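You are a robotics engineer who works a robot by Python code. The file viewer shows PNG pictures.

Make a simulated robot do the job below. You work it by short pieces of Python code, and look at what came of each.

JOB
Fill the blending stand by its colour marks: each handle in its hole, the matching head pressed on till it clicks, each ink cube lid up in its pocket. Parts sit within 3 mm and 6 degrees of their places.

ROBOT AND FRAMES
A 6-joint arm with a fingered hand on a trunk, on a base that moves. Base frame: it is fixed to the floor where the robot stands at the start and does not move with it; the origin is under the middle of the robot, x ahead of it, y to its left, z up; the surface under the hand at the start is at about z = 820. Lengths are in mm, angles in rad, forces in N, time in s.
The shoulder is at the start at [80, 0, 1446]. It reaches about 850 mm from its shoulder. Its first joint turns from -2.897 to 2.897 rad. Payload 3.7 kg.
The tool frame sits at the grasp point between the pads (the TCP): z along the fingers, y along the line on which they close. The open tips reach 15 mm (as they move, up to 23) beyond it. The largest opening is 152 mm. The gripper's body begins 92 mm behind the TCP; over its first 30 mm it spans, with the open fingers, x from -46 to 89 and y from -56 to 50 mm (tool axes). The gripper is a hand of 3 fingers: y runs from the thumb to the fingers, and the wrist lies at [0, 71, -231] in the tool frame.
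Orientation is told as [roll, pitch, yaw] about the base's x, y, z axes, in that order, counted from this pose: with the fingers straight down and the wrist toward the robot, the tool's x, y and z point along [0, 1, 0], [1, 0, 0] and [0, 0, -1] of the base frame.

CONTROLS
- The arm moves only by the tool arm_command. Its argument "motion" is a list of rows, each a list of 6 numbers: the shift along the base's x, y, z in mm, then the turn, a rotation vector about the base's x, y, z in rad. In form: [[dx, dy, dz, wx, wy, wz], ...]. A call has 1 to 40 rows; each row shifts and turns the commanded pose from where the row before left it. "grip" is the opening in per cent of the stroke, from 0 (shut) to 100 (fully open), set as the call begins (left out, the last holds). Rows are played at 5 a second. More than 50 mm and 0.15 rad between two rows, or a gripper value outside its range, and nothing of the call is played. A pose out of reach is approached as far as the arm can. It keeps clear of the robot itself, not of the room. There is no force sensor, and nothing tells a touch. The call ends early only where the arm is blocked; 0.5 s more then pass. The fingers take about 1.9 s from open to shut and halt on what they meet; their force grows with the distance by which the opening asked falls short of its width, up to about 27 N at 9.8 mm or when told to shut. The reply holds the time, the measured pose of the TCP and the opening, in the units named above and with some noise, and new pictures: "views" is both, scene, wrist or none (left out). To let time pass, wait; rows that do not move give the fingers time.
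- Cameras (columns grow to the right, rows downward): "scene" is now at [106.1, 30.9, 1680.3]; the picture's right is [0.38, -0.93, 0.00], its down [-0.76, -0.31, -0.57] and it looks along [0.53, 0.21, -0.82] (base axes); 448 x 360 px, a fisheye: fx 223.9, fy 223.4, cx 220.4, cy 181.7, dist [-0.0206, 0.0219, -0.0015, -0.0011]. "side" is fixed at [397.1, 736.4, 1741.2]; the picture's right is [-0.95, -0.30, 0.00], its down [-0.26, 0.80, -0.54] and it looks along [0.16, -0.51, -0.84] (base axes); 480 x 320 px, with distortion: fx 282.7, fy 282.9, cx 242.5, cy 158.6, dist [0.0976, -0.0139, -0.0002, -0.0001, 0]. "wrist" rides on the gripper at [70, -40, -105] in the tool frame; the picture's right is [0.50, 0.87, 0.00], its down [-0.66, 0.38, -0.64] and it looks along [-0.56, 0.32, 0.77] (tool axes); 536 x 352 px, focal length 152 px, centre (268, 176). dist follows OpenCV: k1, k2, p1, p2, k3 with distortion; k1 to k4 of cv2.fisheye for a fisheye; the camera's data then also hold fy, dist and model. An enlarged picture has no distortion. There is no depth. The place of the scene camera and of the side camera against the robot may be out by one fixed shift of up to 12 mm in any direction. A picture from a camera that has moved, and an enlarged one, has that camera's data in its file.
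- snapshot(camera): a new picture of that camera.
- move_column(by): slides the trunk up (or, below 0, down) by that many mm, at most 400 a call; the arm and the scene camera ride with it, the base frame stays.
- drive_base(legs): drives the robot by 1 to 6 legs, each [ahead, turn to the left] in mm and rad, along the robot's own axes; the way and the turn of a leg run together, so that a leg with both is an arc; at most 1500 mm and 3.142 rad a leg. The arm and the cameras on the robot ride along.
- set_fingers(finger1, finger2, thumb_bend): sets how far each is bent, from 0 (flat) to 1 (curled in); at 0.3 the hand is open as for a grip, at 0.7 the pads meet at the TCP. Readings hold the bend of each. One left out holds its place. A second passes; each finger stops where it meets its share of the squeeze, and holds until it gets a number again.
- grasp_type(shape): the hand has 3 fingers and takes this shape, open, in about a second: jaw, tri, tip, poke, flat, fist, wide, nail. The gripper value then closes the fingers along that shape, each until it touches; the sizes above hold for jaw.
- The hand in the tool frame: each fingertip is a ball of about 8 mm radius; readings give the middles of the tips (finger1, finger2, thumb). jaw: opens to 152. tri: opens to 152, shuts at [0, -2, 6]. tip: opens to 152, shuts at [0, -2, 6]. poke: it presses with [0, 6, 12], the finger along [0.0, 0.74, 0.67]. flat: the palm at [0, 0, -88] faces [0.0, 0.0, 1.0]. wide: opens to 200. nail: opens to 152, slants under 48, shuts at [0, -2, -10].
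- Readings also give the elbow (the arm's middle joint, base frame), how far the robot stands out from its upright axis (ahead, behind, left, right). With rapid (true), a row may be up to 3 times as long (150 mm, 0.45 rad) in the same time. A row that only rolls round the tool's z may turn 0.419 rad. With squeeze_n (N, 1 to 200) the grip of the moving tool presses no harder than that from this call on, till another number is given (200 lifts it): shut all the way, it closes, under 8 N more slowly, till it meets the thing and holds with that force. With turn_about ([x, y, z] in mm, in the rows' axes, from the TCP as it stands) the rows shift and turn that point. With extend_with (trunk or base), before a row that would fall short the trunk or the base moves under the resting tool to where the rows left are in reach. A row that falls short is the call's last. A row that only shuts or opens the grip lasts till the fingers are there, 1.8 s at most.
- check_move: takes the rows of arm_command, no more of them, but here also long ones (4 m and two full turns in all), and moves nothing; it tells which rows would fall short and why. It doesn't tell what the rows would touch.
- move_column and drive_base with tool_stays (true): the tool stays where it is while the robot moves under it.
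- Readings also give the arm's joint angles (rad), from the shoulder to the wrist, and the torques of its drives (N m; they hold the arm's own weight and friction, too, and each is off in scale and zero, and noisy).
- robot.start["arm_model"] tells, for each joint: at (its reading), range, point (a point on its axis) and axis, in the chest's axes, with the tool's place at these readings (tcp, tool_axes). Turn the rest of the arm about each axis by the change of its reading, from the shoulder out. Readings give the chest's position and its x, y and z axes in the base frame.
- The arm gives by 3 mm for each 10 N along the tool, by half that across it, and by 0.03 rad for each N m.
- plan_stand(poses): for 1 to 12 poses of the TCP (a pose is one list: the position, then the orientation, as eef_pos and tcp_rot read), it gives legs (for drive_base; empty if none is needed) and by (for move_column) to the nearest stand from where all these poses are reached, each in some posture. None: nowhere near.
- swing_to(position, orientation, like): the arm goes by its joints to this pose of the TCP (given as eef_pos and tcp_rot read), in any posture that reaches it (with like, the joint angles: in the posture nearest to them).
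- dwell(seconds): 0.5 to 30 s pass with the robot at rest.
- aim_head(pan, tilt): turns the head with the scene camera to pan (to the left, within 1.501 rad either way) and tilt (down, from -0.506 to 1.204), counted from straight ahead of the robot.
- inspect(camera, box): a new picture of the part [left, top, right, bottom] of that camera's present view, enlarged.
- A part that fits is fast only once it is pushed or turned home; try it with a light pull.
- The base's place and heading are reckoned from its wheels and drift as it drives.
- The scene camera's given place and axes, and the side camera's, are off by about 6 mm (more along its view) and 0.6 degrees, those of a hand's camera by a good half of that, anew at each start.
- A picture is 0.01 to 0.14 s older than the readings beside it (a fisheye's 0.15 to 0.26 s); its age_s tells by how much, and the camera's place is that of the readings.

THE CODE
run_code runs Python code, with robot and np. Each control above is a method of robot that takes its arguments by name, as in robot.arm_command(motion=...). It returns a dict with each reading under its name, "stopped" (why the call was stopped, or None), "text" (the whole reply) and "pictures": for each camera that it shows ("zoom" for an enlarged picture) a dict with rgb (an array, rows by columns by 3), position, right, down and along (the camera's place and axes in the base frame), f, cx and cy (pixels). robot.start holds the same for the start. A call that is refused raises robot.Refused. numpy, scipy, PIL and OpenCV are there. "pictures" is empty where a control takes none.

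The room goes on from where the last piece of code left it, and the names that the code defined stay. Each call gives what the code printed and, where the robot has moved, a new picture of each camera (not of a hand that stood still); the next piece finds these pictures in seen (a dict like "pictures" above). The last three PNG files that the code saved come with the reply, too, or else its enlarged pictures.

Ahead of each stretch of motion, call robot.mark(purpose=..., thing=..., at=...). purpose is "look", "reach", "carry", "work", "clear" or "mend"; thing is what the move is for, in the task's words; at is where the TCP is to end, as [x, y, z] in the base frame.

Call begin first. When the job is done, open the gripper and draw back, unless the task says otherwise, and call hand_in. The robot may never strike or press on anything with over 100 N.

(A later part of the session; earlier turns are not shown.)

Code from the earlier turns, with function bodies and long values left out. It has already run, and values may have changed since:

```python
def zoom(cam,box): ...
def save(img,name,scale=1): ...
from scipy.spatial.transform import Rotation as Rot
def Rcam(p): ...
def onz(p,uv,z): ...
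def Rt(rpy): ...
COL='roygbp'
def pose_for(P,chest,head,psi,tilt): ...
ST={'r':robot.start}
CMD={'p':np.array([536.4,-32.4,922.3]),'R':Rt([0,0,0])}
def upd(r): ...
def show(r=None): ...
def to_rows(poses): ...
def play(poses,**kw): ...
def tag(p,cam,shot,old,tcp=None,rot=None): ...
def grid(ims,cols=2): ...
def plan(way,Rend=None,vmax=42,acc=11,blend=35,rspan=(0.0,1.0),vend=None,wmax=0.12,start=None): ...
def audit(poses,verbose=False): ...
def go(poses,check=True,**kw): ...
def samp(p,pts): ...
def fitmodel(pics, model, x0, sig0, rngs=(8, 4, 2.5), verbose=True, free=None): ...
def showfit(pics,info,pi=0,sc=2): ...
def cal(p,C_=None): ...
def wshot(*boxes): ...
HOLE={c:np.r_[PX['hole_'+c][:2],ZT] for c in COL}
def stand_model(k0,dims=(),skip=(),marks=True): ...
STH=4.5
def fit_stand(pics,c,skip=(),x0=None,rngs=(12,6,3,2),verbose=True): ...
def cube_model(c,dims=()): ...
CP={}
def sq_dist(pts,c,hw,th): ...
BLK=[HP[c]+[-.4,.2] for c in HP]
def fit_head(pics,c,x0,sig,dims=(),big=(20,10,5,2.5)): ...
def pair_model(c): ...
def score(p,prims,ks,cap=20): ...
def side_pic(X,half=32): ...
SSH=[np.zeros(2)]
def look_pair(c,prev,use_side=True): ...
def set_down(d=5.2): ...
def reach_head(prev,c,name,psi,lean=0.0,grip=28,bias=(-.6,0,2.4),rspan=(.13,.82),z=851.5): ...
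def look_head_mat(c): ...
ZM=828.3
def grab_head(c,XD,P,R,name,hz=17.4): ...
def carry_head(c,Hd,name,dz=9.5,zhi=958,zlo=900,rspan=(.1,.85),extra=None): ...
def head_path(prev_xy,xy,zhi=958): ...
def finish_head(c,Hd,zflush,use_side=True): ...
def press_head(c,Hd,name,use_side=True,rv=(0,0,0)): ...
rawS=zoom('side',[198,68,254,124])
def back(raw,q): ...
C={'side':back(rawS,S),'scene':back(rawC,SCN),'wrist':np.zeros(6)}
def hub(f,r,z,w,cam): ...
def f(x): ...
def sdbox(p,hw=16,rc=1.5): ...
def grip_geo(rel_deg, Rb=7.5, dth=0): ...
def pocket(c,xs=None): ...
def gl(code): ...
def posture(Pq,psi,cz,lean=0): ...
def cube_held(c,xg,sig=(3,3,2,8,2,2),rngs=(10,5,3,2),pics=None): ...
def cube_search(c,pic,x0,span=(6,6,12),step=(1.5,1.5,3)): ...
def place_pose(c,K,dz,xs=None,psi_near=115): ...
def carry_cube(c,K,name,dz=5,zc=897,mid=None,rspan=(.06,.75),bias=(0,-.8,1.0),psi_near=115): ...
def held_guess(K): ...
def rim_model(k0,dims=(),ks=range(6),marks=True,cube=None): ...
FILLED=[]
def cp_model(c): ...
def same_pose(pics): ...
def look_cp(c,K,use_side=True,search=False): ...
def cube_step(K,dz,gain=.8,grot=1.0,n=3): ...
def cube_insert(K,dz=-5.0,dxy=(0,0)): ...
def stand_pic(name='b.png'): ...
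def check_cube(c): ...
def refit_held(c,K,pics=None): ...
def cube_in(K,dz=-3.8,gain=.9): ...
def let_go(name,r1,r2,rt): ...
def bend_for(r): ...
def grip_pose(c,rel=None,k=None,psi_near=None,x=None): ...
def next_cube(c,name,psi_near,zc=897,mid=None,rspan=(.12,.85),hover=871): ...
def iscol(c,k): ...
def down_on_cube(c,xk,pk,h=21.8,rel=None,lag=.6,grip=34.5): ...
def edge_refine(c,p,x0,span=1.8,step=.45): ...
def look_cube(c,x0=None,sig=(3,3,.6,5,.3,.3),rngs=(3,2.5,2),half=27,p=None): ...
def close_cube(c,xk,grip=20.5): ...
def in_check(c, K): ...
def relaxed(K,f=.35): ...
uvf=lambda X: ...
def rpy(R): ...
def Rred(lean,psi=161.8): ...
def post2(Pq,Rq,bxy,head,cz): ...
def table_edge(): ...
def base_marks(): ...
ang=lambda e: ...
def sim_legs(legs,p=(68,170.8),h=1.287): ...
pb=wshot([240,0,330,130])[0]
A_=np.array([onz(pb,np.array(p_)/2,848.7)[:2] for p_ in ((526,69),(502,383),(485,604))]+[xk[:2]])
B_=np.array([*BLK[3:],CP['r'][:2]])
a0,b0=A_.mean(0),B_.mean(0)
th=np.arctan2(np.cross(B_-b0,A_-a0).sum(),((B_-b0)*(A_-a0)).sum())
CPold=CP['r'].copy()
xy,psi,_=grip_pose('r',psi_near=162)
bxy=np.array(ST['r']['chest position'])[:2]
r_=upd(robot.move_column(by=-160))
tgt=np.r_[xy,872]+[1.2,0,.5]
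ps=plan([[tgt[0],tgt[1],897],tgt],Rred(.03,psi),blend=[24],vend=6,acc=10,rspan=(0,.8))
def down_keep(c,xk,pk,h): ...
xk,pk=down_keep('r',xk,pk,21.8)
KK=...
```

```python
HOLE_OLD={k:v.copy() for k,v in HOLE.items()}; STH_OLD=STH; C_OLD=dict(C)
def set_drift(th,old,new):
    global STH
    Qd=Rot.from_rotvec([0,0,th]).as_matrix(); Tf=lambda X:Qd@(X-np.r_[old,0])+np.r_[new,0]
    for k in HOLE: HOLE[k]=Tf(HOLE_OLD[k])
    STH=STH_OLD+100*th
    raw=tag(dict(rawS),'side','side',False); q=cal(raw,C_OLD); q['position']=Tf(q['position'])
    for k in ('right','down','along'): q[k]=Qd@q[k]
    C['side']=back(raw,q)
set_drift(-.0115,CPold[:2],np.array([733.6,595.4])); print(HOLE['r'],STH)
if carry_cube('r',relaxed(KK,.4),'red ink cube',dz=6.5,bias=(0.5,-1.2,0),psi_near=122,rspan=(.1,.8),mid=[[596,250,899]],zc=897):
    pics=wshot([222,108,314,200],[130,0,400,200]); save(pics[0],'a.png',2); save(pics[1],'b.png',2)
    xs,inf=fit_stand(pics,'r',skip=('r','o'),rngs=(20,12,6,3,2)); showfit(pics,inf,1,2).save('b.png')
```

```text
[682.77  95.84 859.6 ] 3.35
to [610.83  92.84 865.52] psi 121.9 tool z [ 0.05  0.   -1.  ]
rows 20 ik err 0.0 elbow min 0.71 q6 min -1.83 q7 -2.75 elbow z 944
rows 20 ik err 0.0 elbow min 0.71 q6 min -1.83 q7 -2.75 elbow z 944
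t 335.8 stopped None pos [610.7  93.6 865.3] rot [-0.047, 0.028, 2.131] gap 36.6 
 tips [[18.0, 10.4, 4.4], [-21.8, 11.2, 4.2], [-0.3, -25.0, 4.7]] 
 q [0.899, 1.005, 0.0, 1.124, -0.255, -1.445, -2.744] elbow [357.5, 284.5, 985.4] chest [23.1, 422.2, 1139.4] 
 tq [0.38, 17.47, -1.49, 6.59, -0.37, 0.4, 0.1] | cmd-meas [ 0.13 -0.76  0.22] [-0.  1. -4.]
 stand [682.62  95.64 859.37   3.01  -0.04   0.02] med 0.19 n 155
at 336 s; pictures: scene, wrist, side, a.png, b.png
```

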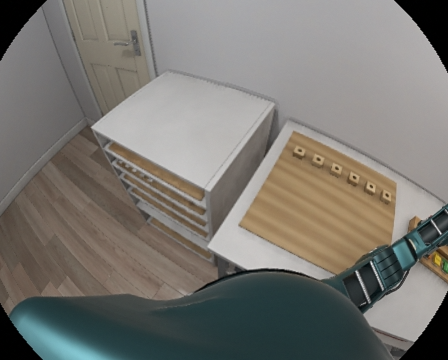

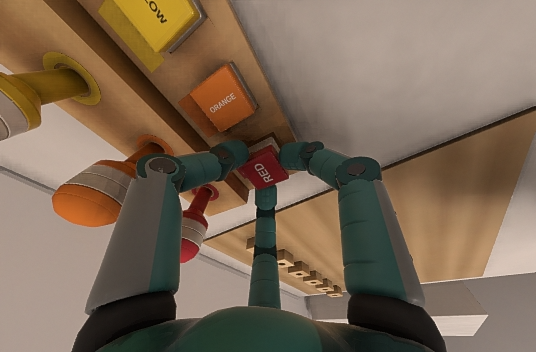

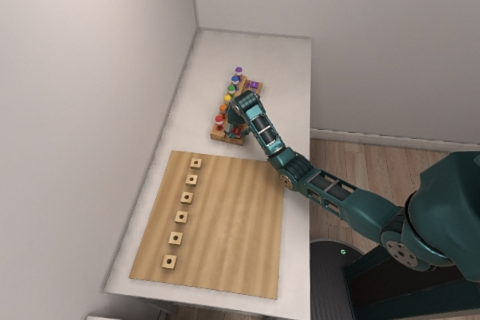

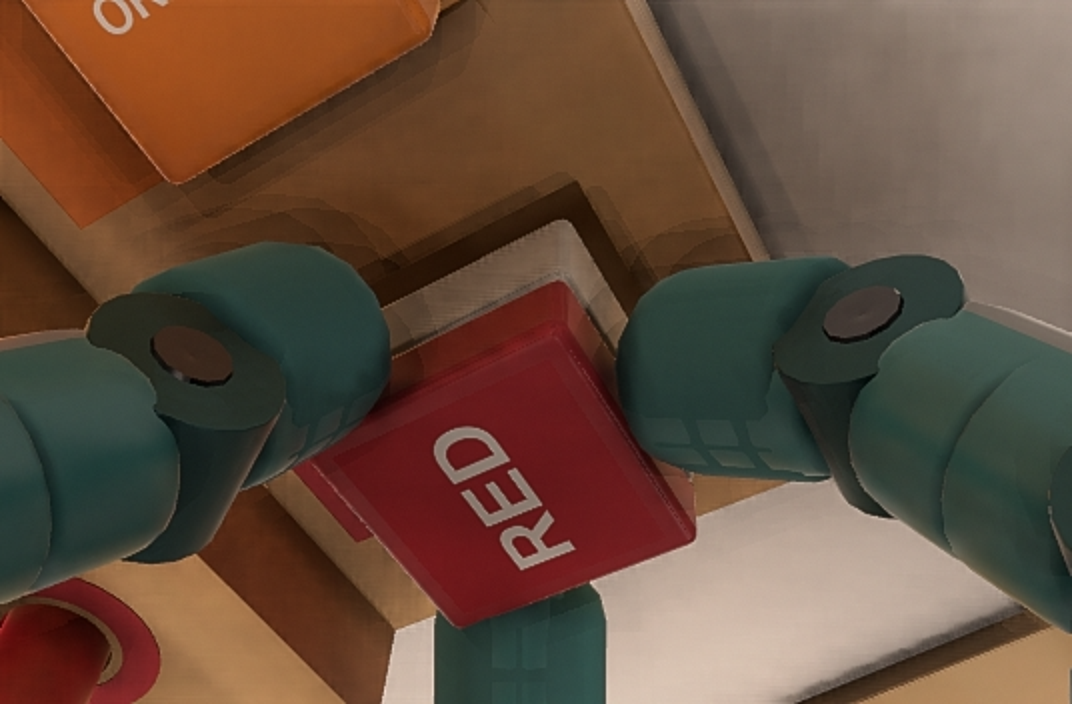

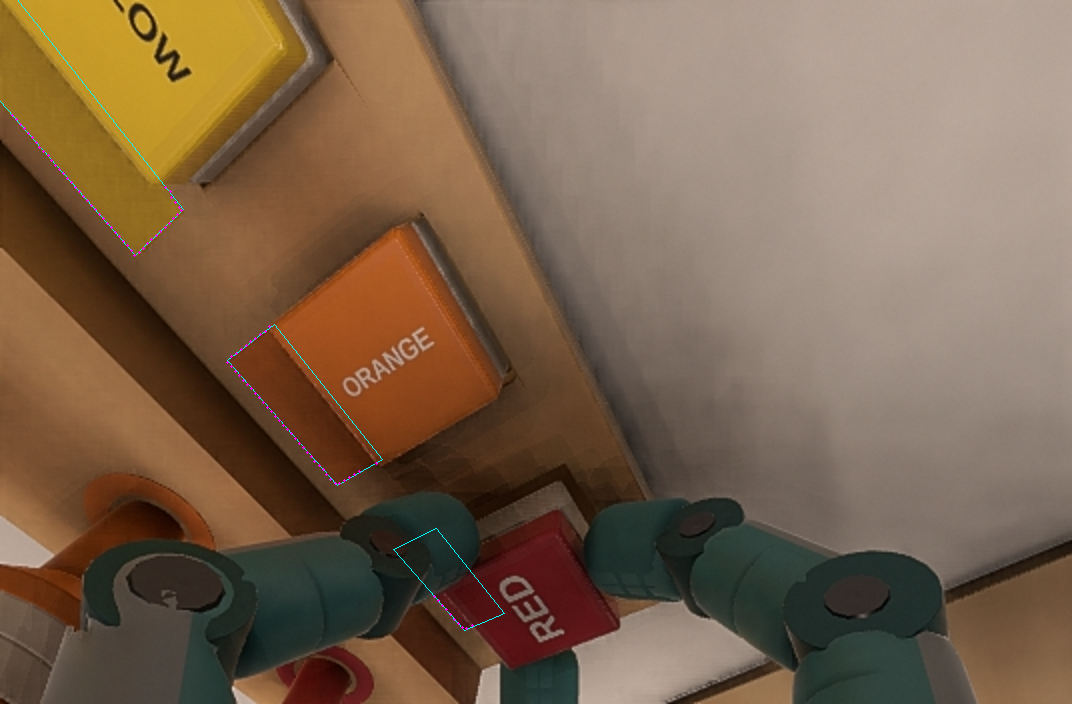

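```python
STH=3.15; KK=look_cp('r',relaxed(KK,.2))
```

```text
fit [612.    92.88 846.13   4.23  -1.18   1.07] med px 0.16 [(0, 81), (1, 52)]
 base in tool [-0.35 -0.88 19.42] yaw 2.4 tilt % [-1.18  1.07] sd [0.1  0.13 0.2  0.44 0.46 0.74]
 stand [682.75  95.79 859.16   3.22   0.02  -0.  ] med 0.14 n 148
 wrist only off [-0.08 -0.64  7.07] | joint off [ 0.31 -0.49  6.94] dyaw 0.23 tilt [-0.89  0.65] stand [682.34  95.81 859.64   3.47   0.23  -0.53] side shift [ 0.07 -0.55] med 0.24
at 336 s; pictures: a.png, b.png, c.png
```

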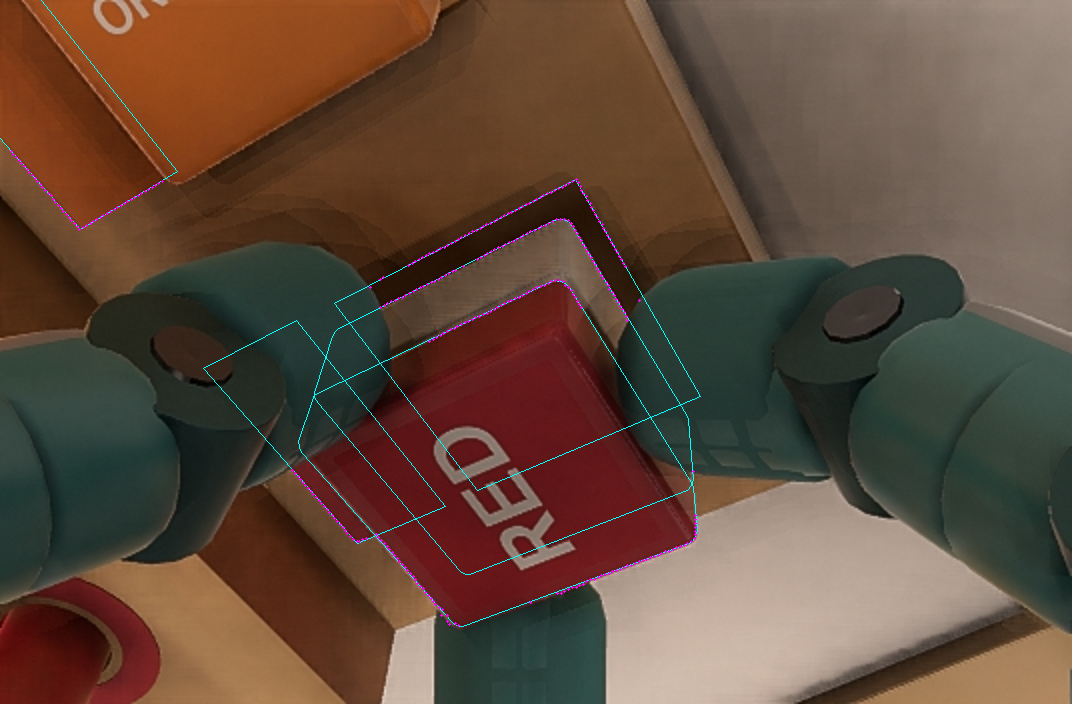

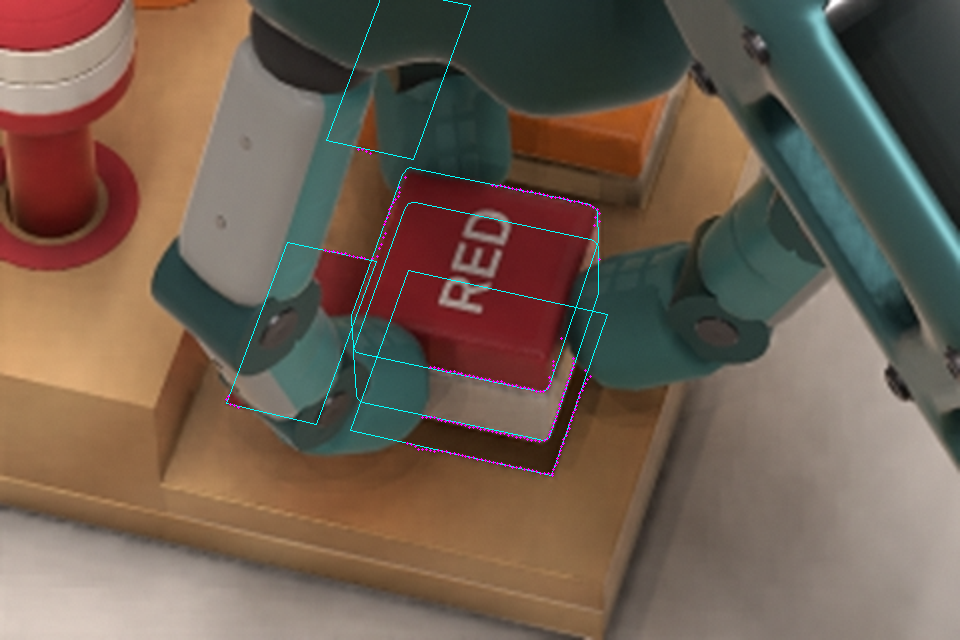

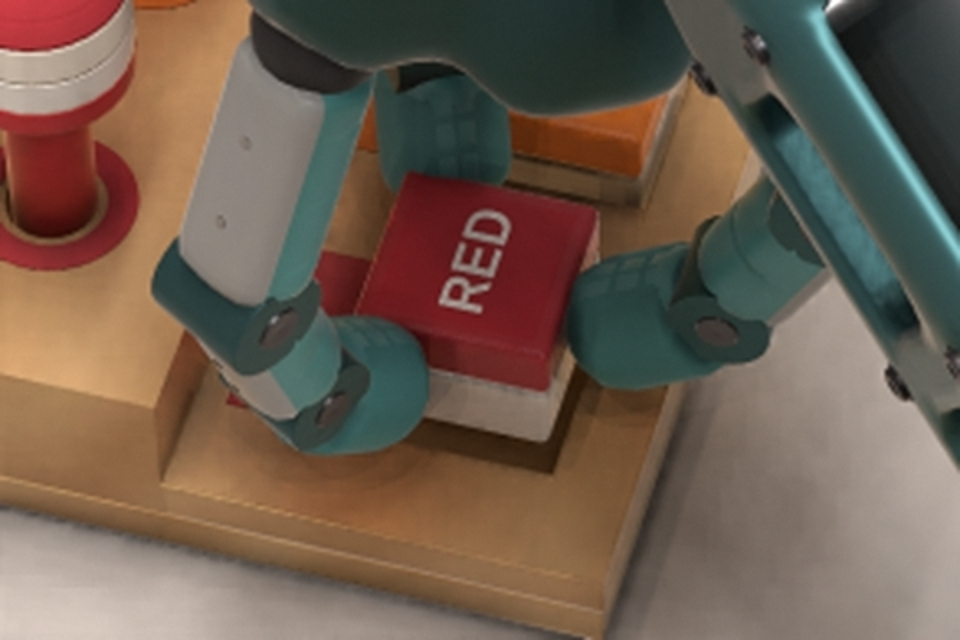

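```python
cube_step(KK,1.3,gain=.6,grot=0,n=3); SSH[0]=np.array([.1,-.8]); KK=look_cp('r',KK)
```

```text
t 336.9 stopped None pos [609.6  93.6 859.1] rot [-0.047, 0.028, 2.131] gap 35.9 
 tips [[18.0, 10.4, 4.4], [-21.8, 11.2, 4.2], [-0.3, -25.0, 4.7]] 
 q [0.899, 0.995, 0.0, 1.122, -0.255, -1.433, -2.74] elbow [356.6, 282.5, 984.1] chest [23.0, 422.1, 1139.4] 
 tq [0.68, 18.33, -1.49, 5.96, -0.37, 0.5, 0.13] | cmd-meas [ 1.05 -0.47  0.79] [-0.  1. -4.]
fit [611.96  92.55 839.68   4.02  -1.32  -0.72] med px 0.15 [(0, 67), (1, 56)]
 base in tool [-0.67 -1.05 19.93] yaw 2.3 tilt % [-1.32 -0.72] sd [0.1  0.14 0.23 0.47 0.48 0.8 ]
 stand [682.75  95.04 859.37   3.37   0.02   0.03] med 0.09 n 147
 wrist only off [-0.13 -0.11  0.39] | joint off [0.13 0.02 0.27] dyaw 0.24 tilt [-1.   -0.74] stand [682.43  95.03 859.74   3.47   0.1   -0.43] side shift [ 0.32 -1.25] med 0.21
at 337 s; pictures: scene, wrist, side, a.png, b.png, c.png
```

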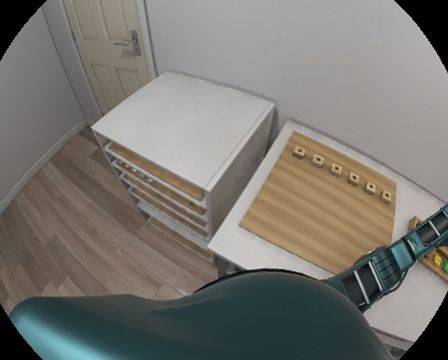

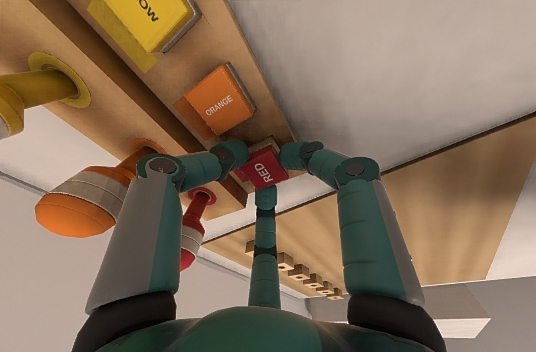

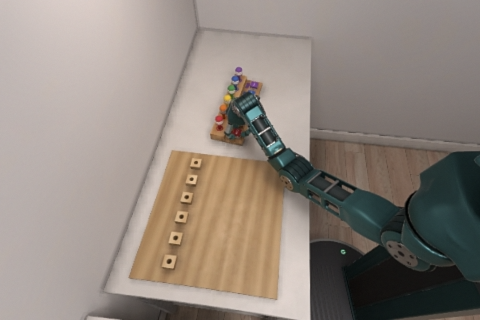

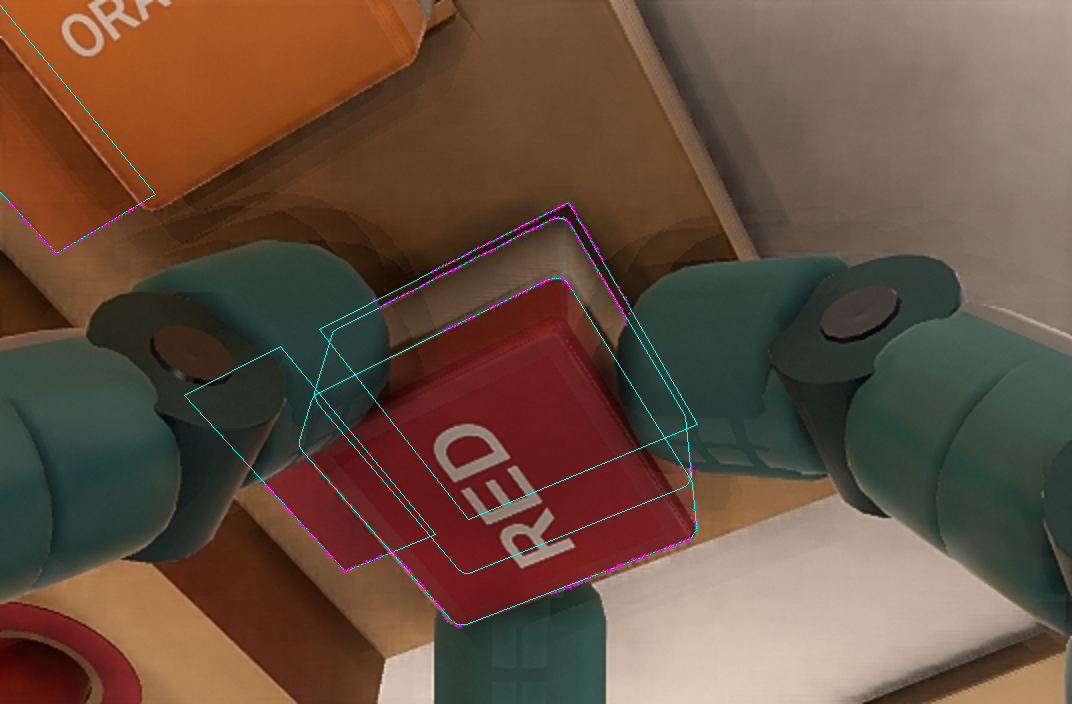

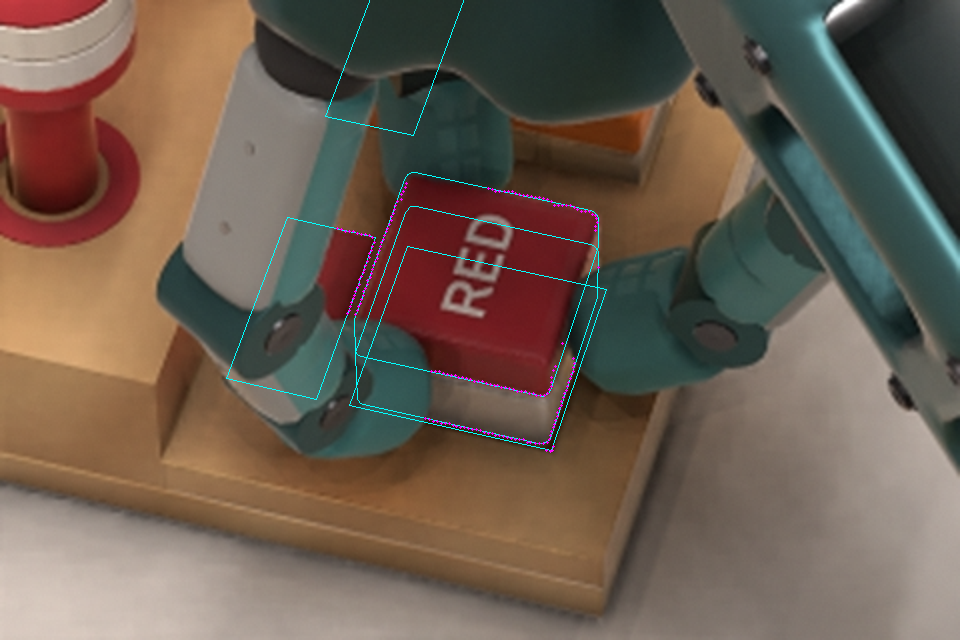

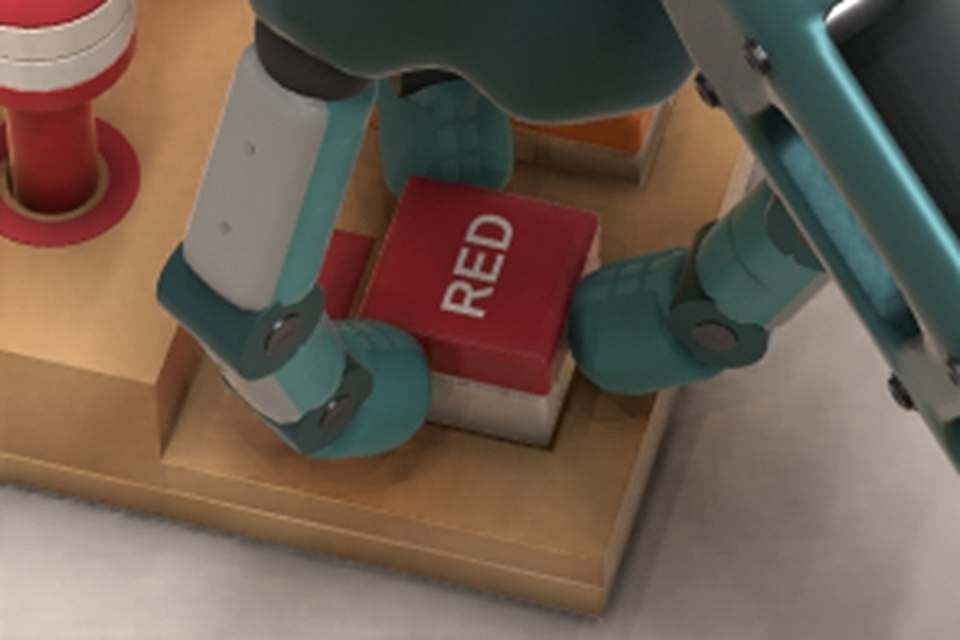

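```python
p0=CMD['p'].copy(); play([(p0+[0,0,-2.2],CMD['R']),(p0+[0,0,-4.5],CMD['R'])]); show(); o_,s_=in_check('r',KK)
if o_[2]<-2.8 and np.abs(s_[:3]).max()<.8:
    let_go('red ink cube',30,31,29.8); check_cube('r'); save(wshot([222,108,314,200])[0],'a.png',2)
```

```text
t 337.8 stopped None pos [610.7  93.6 855.8] rot [-0.047, 0.028, 2.131] gap 35.2 
 tips [[18.0, 10.4, 4.4], [-21.8, 11.2, 4.2], [-0.3, -25.0, 4.7]] 
 q [0.899, 0.99, 0.0, 1.115, -0.257, -1.421, -2.737] elbow [356.6, 285.3, 978.3] chest [23.0, 422.1, 1139.4] 
 tq [0.45, 17.7, -1.51, 6.58, -0.35, 0.42, 0.05] | cmd-meas [-0.05 -0.47 -0.41] [-0.  1. -4.]
shift in hand [ 0.05  0.16 -0.08  0.4   0.21 -0.25] off [ 0.33 -0.35 -4.94] by the arm [ 1.02  0.21 -4.16] stand [683.27  95.61 860.12   3.22]
t 338.9 stopped None pos [610.8  93.5 856.2] rot [-0.047, 0.028, 2.131] gap 35.7 
 tips [[24.7, 15.0, 5.7], [-26.8, 16.5, 5.6], [-0.4, -29.4, 6.1]] 
 q [0.899, 0.99, 0.0, 1.115, -0.257, -1.421, -2.737] elbow [356.6, 285.3, 978.3] chest [23.0, 422.2, 1139.4] 
 tq [0.49, 17.87, -1.52, 6.13, -0.34, 0.4, 0.08] | cmd-meas [-0.15 -0.37 -0.81] [-0.  1. -4.]
[0.59, 0.58, 0.59] [28.9  31.47 29.4 ]
at 339 s; pictures: scene, wrist, side, b.png, a.png
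```

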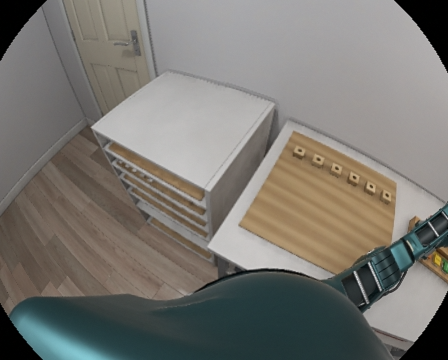

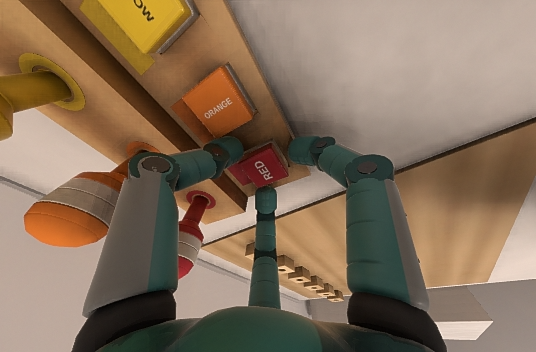

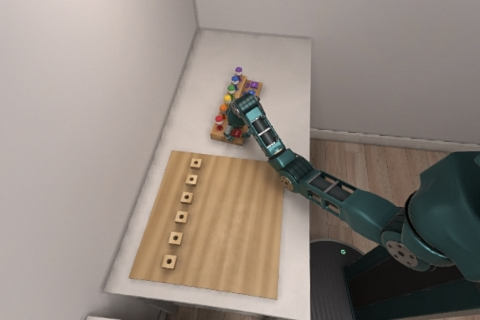

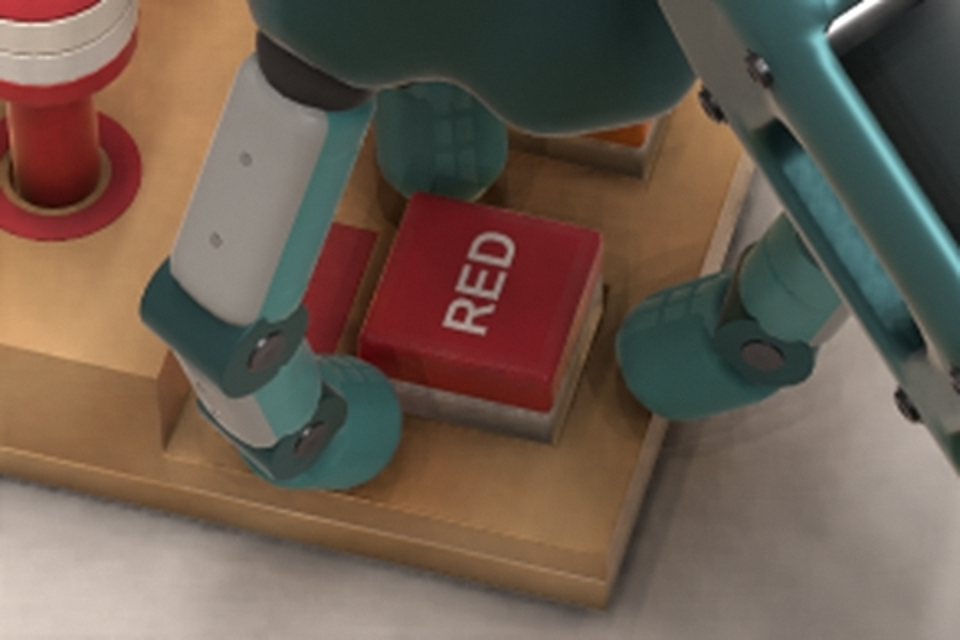

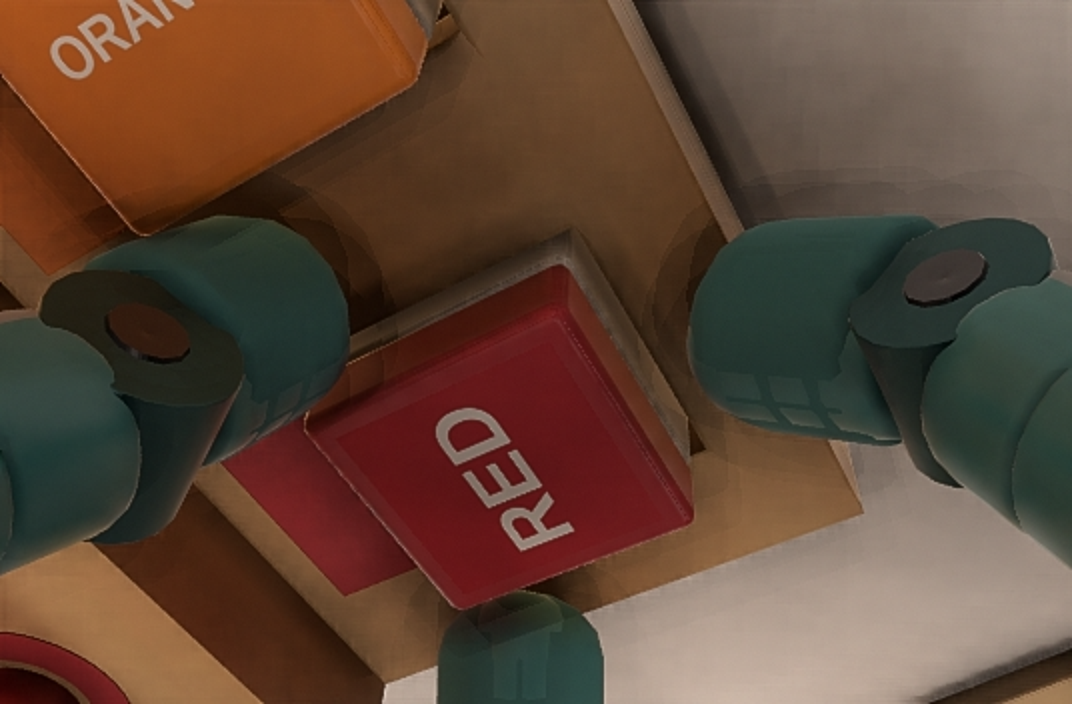

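```python
FILLED.append('r'); P0=CMD['p'].copy(); Pend=np.array([610,410,975.])
ps1=plan([[P0[0]-2,P0[1],905]],None,vend=14,acc=10)
ps2=plan([[P0[0]-12,P0[1]+25,950],Pend],Rt([0,0,np.radians(150)]),blend=[40],vend=7,acc=11,rspan=(.15,.9),start=ps1[-1])
ok=audit(ps1+ps2); print(robot.check_move(motion=to_rows(ps1+ps2))['text'].split('\n')[0])
if ok:
    robot.mark(purpose='clear',thing='red ink cube',at=Pend.tolist())
    play(ps1); play(ps2,grip=60); show()
    F1=cal(tag(zoom('side',[205,62,271,110]),'side','side',False)); save(F1,'a.png',2)
    F2=cal(tag(zoom('side',[200,100,266,148]),'side','side',False)); save(F2,'b.png',2)
    save(zoom('scene',[395,205,448,290]),'c.png',2)
```

```text
rows 17 ik err 7.8 elbow min 1.11 q6 min -2.01 q7 -2.95 elbow z 981
would fall short: row 14, 15, 17 (row 14: joint 5 at its end (1 is at the shoulder); short by 13.0 mm and 0.0 rad; the last pose is in reach with the trunk moved by 50.0 mm; with extend_with the robot looks for a place from which the rows are in reach)
at 339 s; pictures: scene, wrist, side
```

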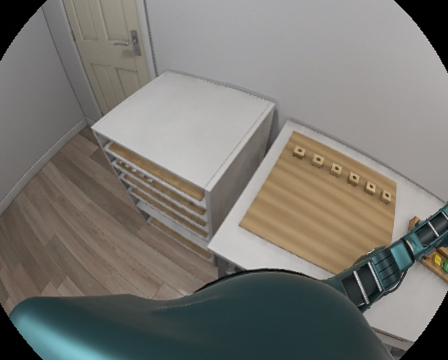

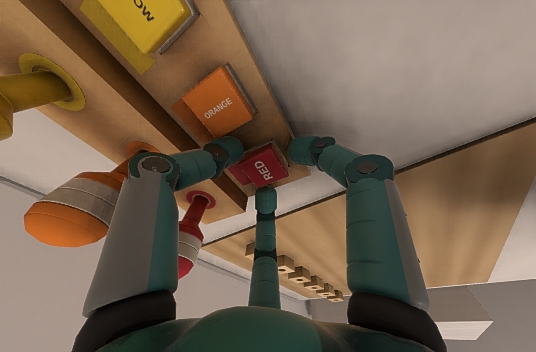

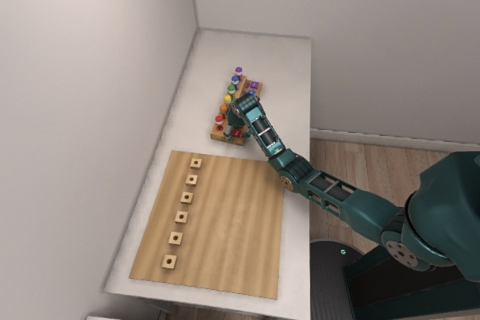

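```python
Pend=np.array([640,410,970.]); Rend=pose_for(Pend,ST['r']['chest position'],.327,np.radians(145),.08)[0]
ps2=plan([[P0[0]-10,P0[1]+25,950],Pend],Rend,blend=[40],vend=7,acc=11,rspan=(.2,.95),start=ps1[-1])
ok=audit(ps1+ps2); t_=robot.check_move(motion=to_rows(ps1+ps2))['text'].split('\n')[0]; print(t_)
if ok and 'every row is in reach' in t_:
    robot.mark(purpose='clear',thing='red ink cube',at=Pend.tolist())
    play(ps1); play(ps2,grip=60); show()
    F1=cal(tag(zoom('side',[205,62,271,110]),'side','side',False)); save(F1,'a.png',2)
    F2=cal(tag(zoom('side',[200,100,266,148]),'side','side',False)); save(F2,'b.png',2)
    save(zoom('scene',[395,205,448,290]),'c.png',2)
```

```text
rows 17 ik err 0.0 elbow min 1.11 q6 min -1.92 q7 -2.84 elbow z 980
every row is in reach
t 343.0 stopped None pos [639.9 409.  970.2] rot [-0.04, 0.066, 2.532] gap 90.3 
 tips [[46.0, 26.7, 6.4], [-45.9, 27.2, 6.1], [-0.6, -54.6, 5.8]] 
 q [0.323, 1.002, 0.0, 1.632, -0.412, -1.922, -2.8] elbow [405.6, 451.3, 981.4] chest [23.0, 422.3, 1139.4] 
 tq [0.49, 16.83, -1.45, 3.94, -0.35, 0.51, 0.08] | cmd-meas [ 0.1  1.  -0.2] [-0. -3. -3.]
at 343 s; pictures: scene, wrist, side, a.png, b.png, c.png
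```

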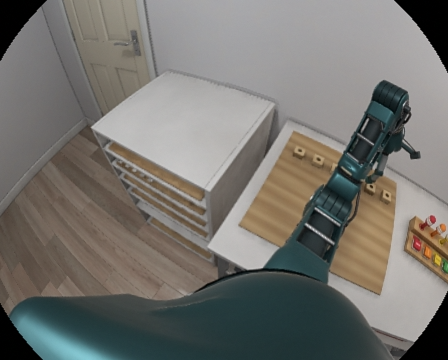

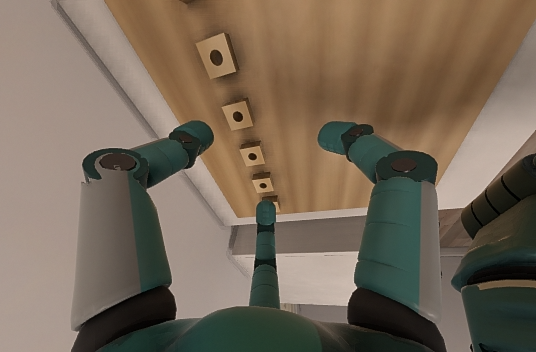

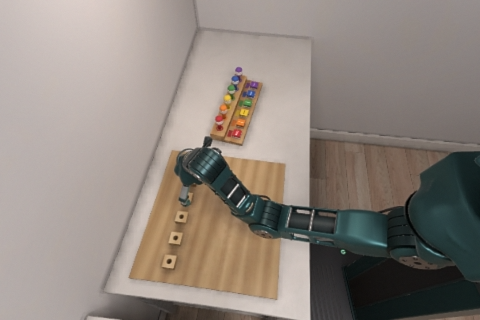

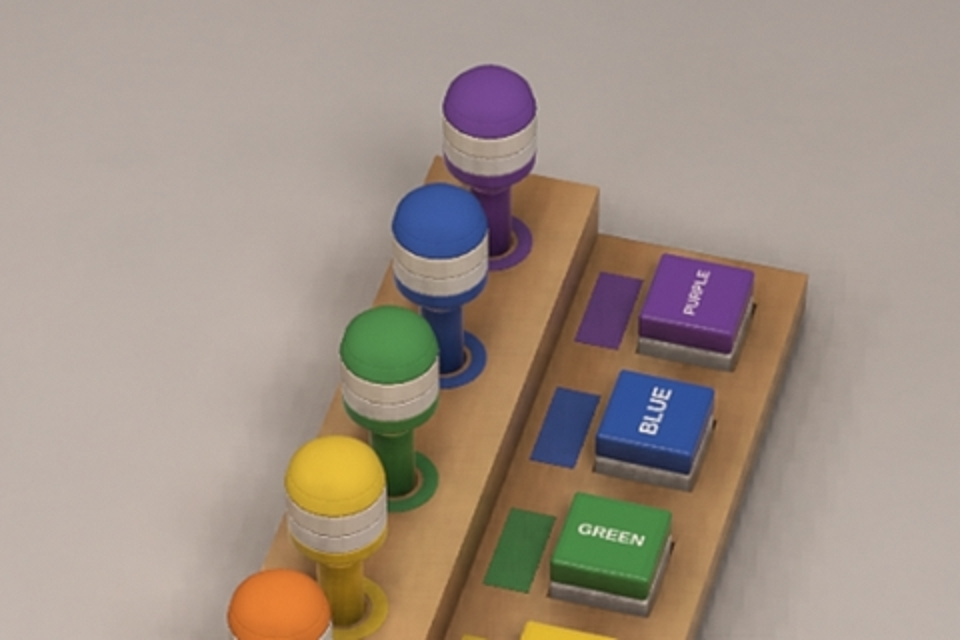

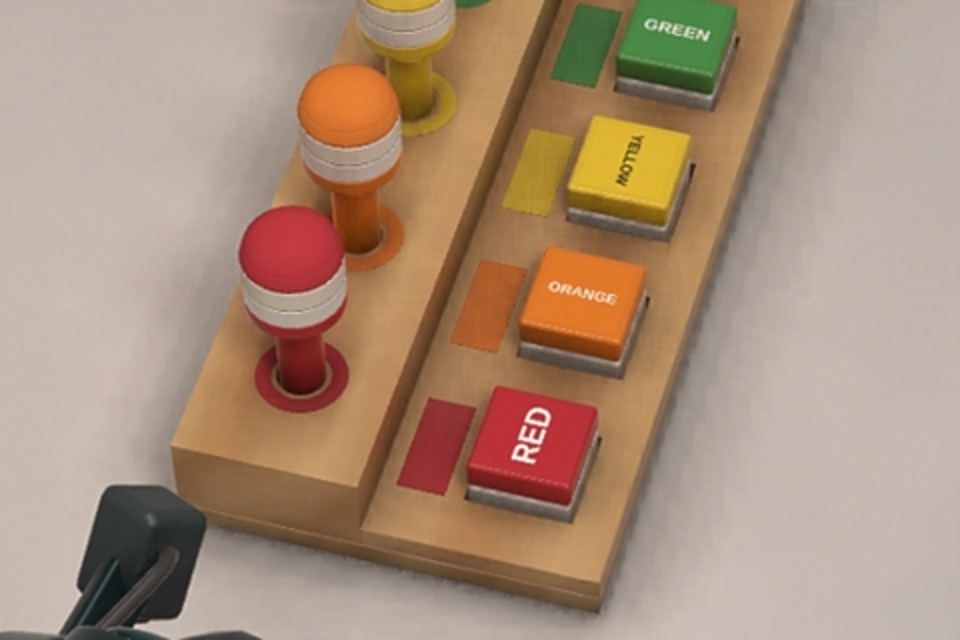

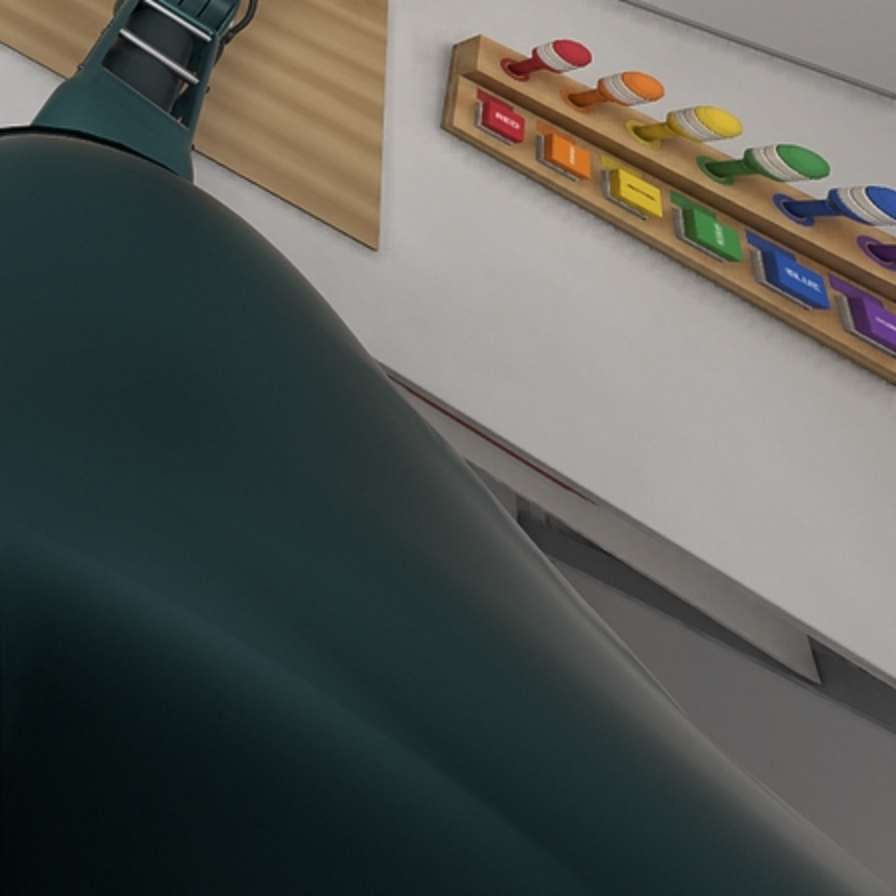

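```python
ims=[]
for c in COL:
    xs0=np.r_[HOLE[c],3.35,0,0]; ctr=(HOLE[c]+pocket(c,xs0))/2+[0,0,18]
    base=cal(tag(dict(robot.start['pictures']['side']),'side','side',False)); c_=(ctr-base['position'])@Rcam(base); xn,yn=c_[:2]/c_[2]; r2=xn*xn+yn*yn; k_=1+.0976*r2-.0139*r2*r2
    u_,v_=xn*k_*282.7+242.5,yn*k_*282.9+158.6
    Z=cal(tag(zoom('side',[u_-24,v_-16,u_+24,v_+16]),'side','side',False)); samp(Z,np.zeros((1,2)))
    xs,inf=fitmodel([Z],stand_model(COL.index(c)),xs0,[3,3,.05,.3,.05,.05],rngs=(6,3,2),verbose=False)
    xc0=np.r_[pocket(c,xs)+[0,0,-7],xs[3],0,0]; Mc=cube_model(c)
    xc,ic=fitmodel([Z],lambda x:Mc(x)[:1],xc0,[.6,.6,2,3,.5,.5],rngs=(3,2,1.5),verbose=False)
    xh0=np.r_[xs[:3]+[0,0,40.6],0,0]; xh,ih=fit_head([Z],c,xh0,[2,2,.3,1,1])
    print(c,'cube - place',(xc-xc0)[:3],'yaw',np.degrees((xc[3]-xs[3])/100).round(1),'med',round(ic['med'],2),'| head - place',(xh-xh0)[:3],'lean deg',np.degrees(np.linalg.norm((xh-xh0)[:2])/60).round(1))
    inf['prim']=Mc(xc0)[:1]+pair_model(c)(np.r_[xh0,xh0[:3]]); inf['E']=[]; ims.append(showfit([Z],inf,0,1))
grid(ims,3).save('a.png')
```

```text
fit [681.13  97.45 900.14   1.01   0.29] med px 0.21 [(0, 76), (1, 35), (2, 37)]
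r cube - place [ 0.22 -0.47  0.48] yaw 0.1 med 0.35 | head - place [-1.13  0.79 -0.06] lean deg 1.3
fit [683.71  41.62 900.14   1.1    0.23] med px 0.21 [(0, 73), (1, 36), (2, 36)]
o cube - place [-0.04 -0.26  0.44] yaw -0.0 med 0.17 | head - place [-0.49  0.91 -0.05] lean deg 1.0
fit [685.49 -13.01 900.15   1.11   0.26] med px 0.3 [(0, 70), (1, 36), (2, 35)]
y cube - place [ 0.41  0.16 -0.1 ] yaw 0.1 med 0.14 | head - place [-0.69  1.61 -0.05] lean deg 1.7
fit [687.57 -69.15 900.16   0.82   0.09] med px 0.16 [(0, 69), (1, 32), (2, 35)]
g cube - place [ 0.16 -0.18  0.35] yaw -0.0 med 0.27 | head - place [-0.5   1.15 -0.04] lean deg 1.2
fit [ 689.56 -124.87  900.14    0.81    0.03] med px 0.15 [(0, 58), (1, 33), (2, 34)]
b cube - place [ 0.11 -0.2   0.41] yaw -0.4 med 0.29 | head - place [-0.38  1.42 -0.06] lean deg 1.4
fit [ 691.32 -181.16  900.17    0.52   -0.04] med px 0.2 [(0, 66), (1, 34), (2, 33)]
p cube - place [ 0.31 -0.07  0.51] yaw -0.1 med 0.21 | head - place [-0.57  0.96 -0.03] lean deg 1.1
at 343 s; pictures: a.png
```

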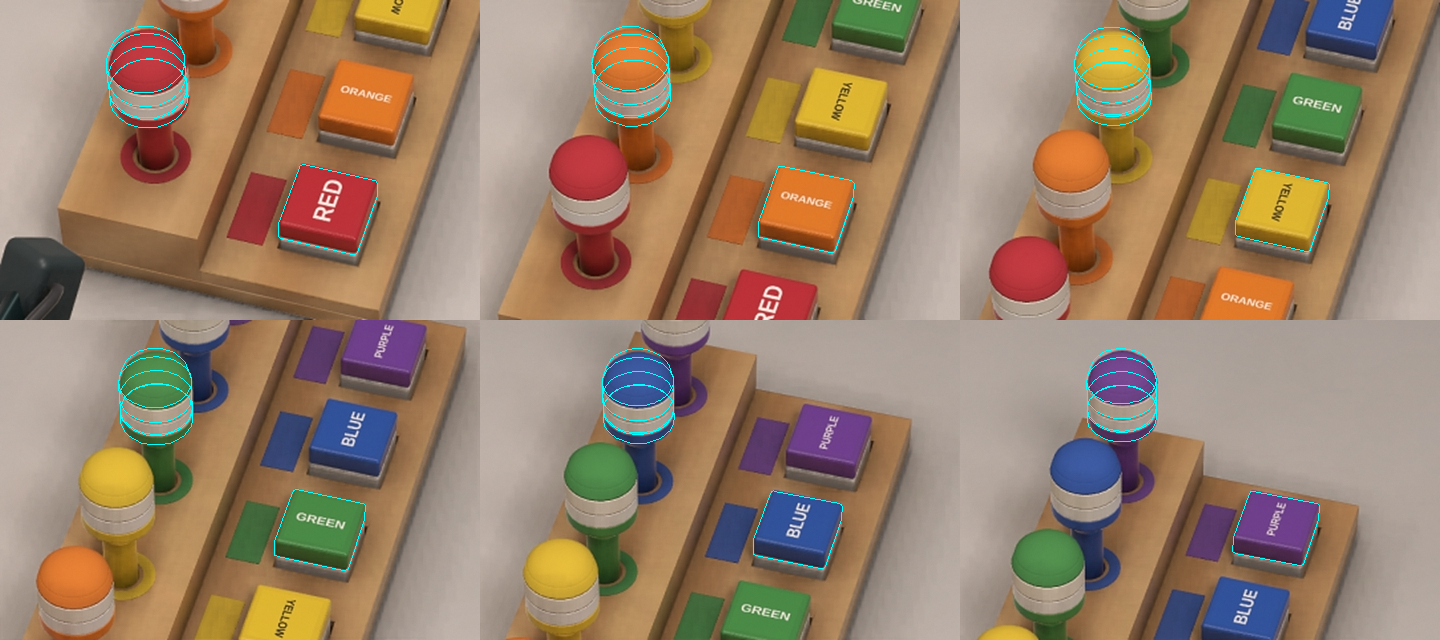

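Request:
hand_in()

```text
Handed in.
```

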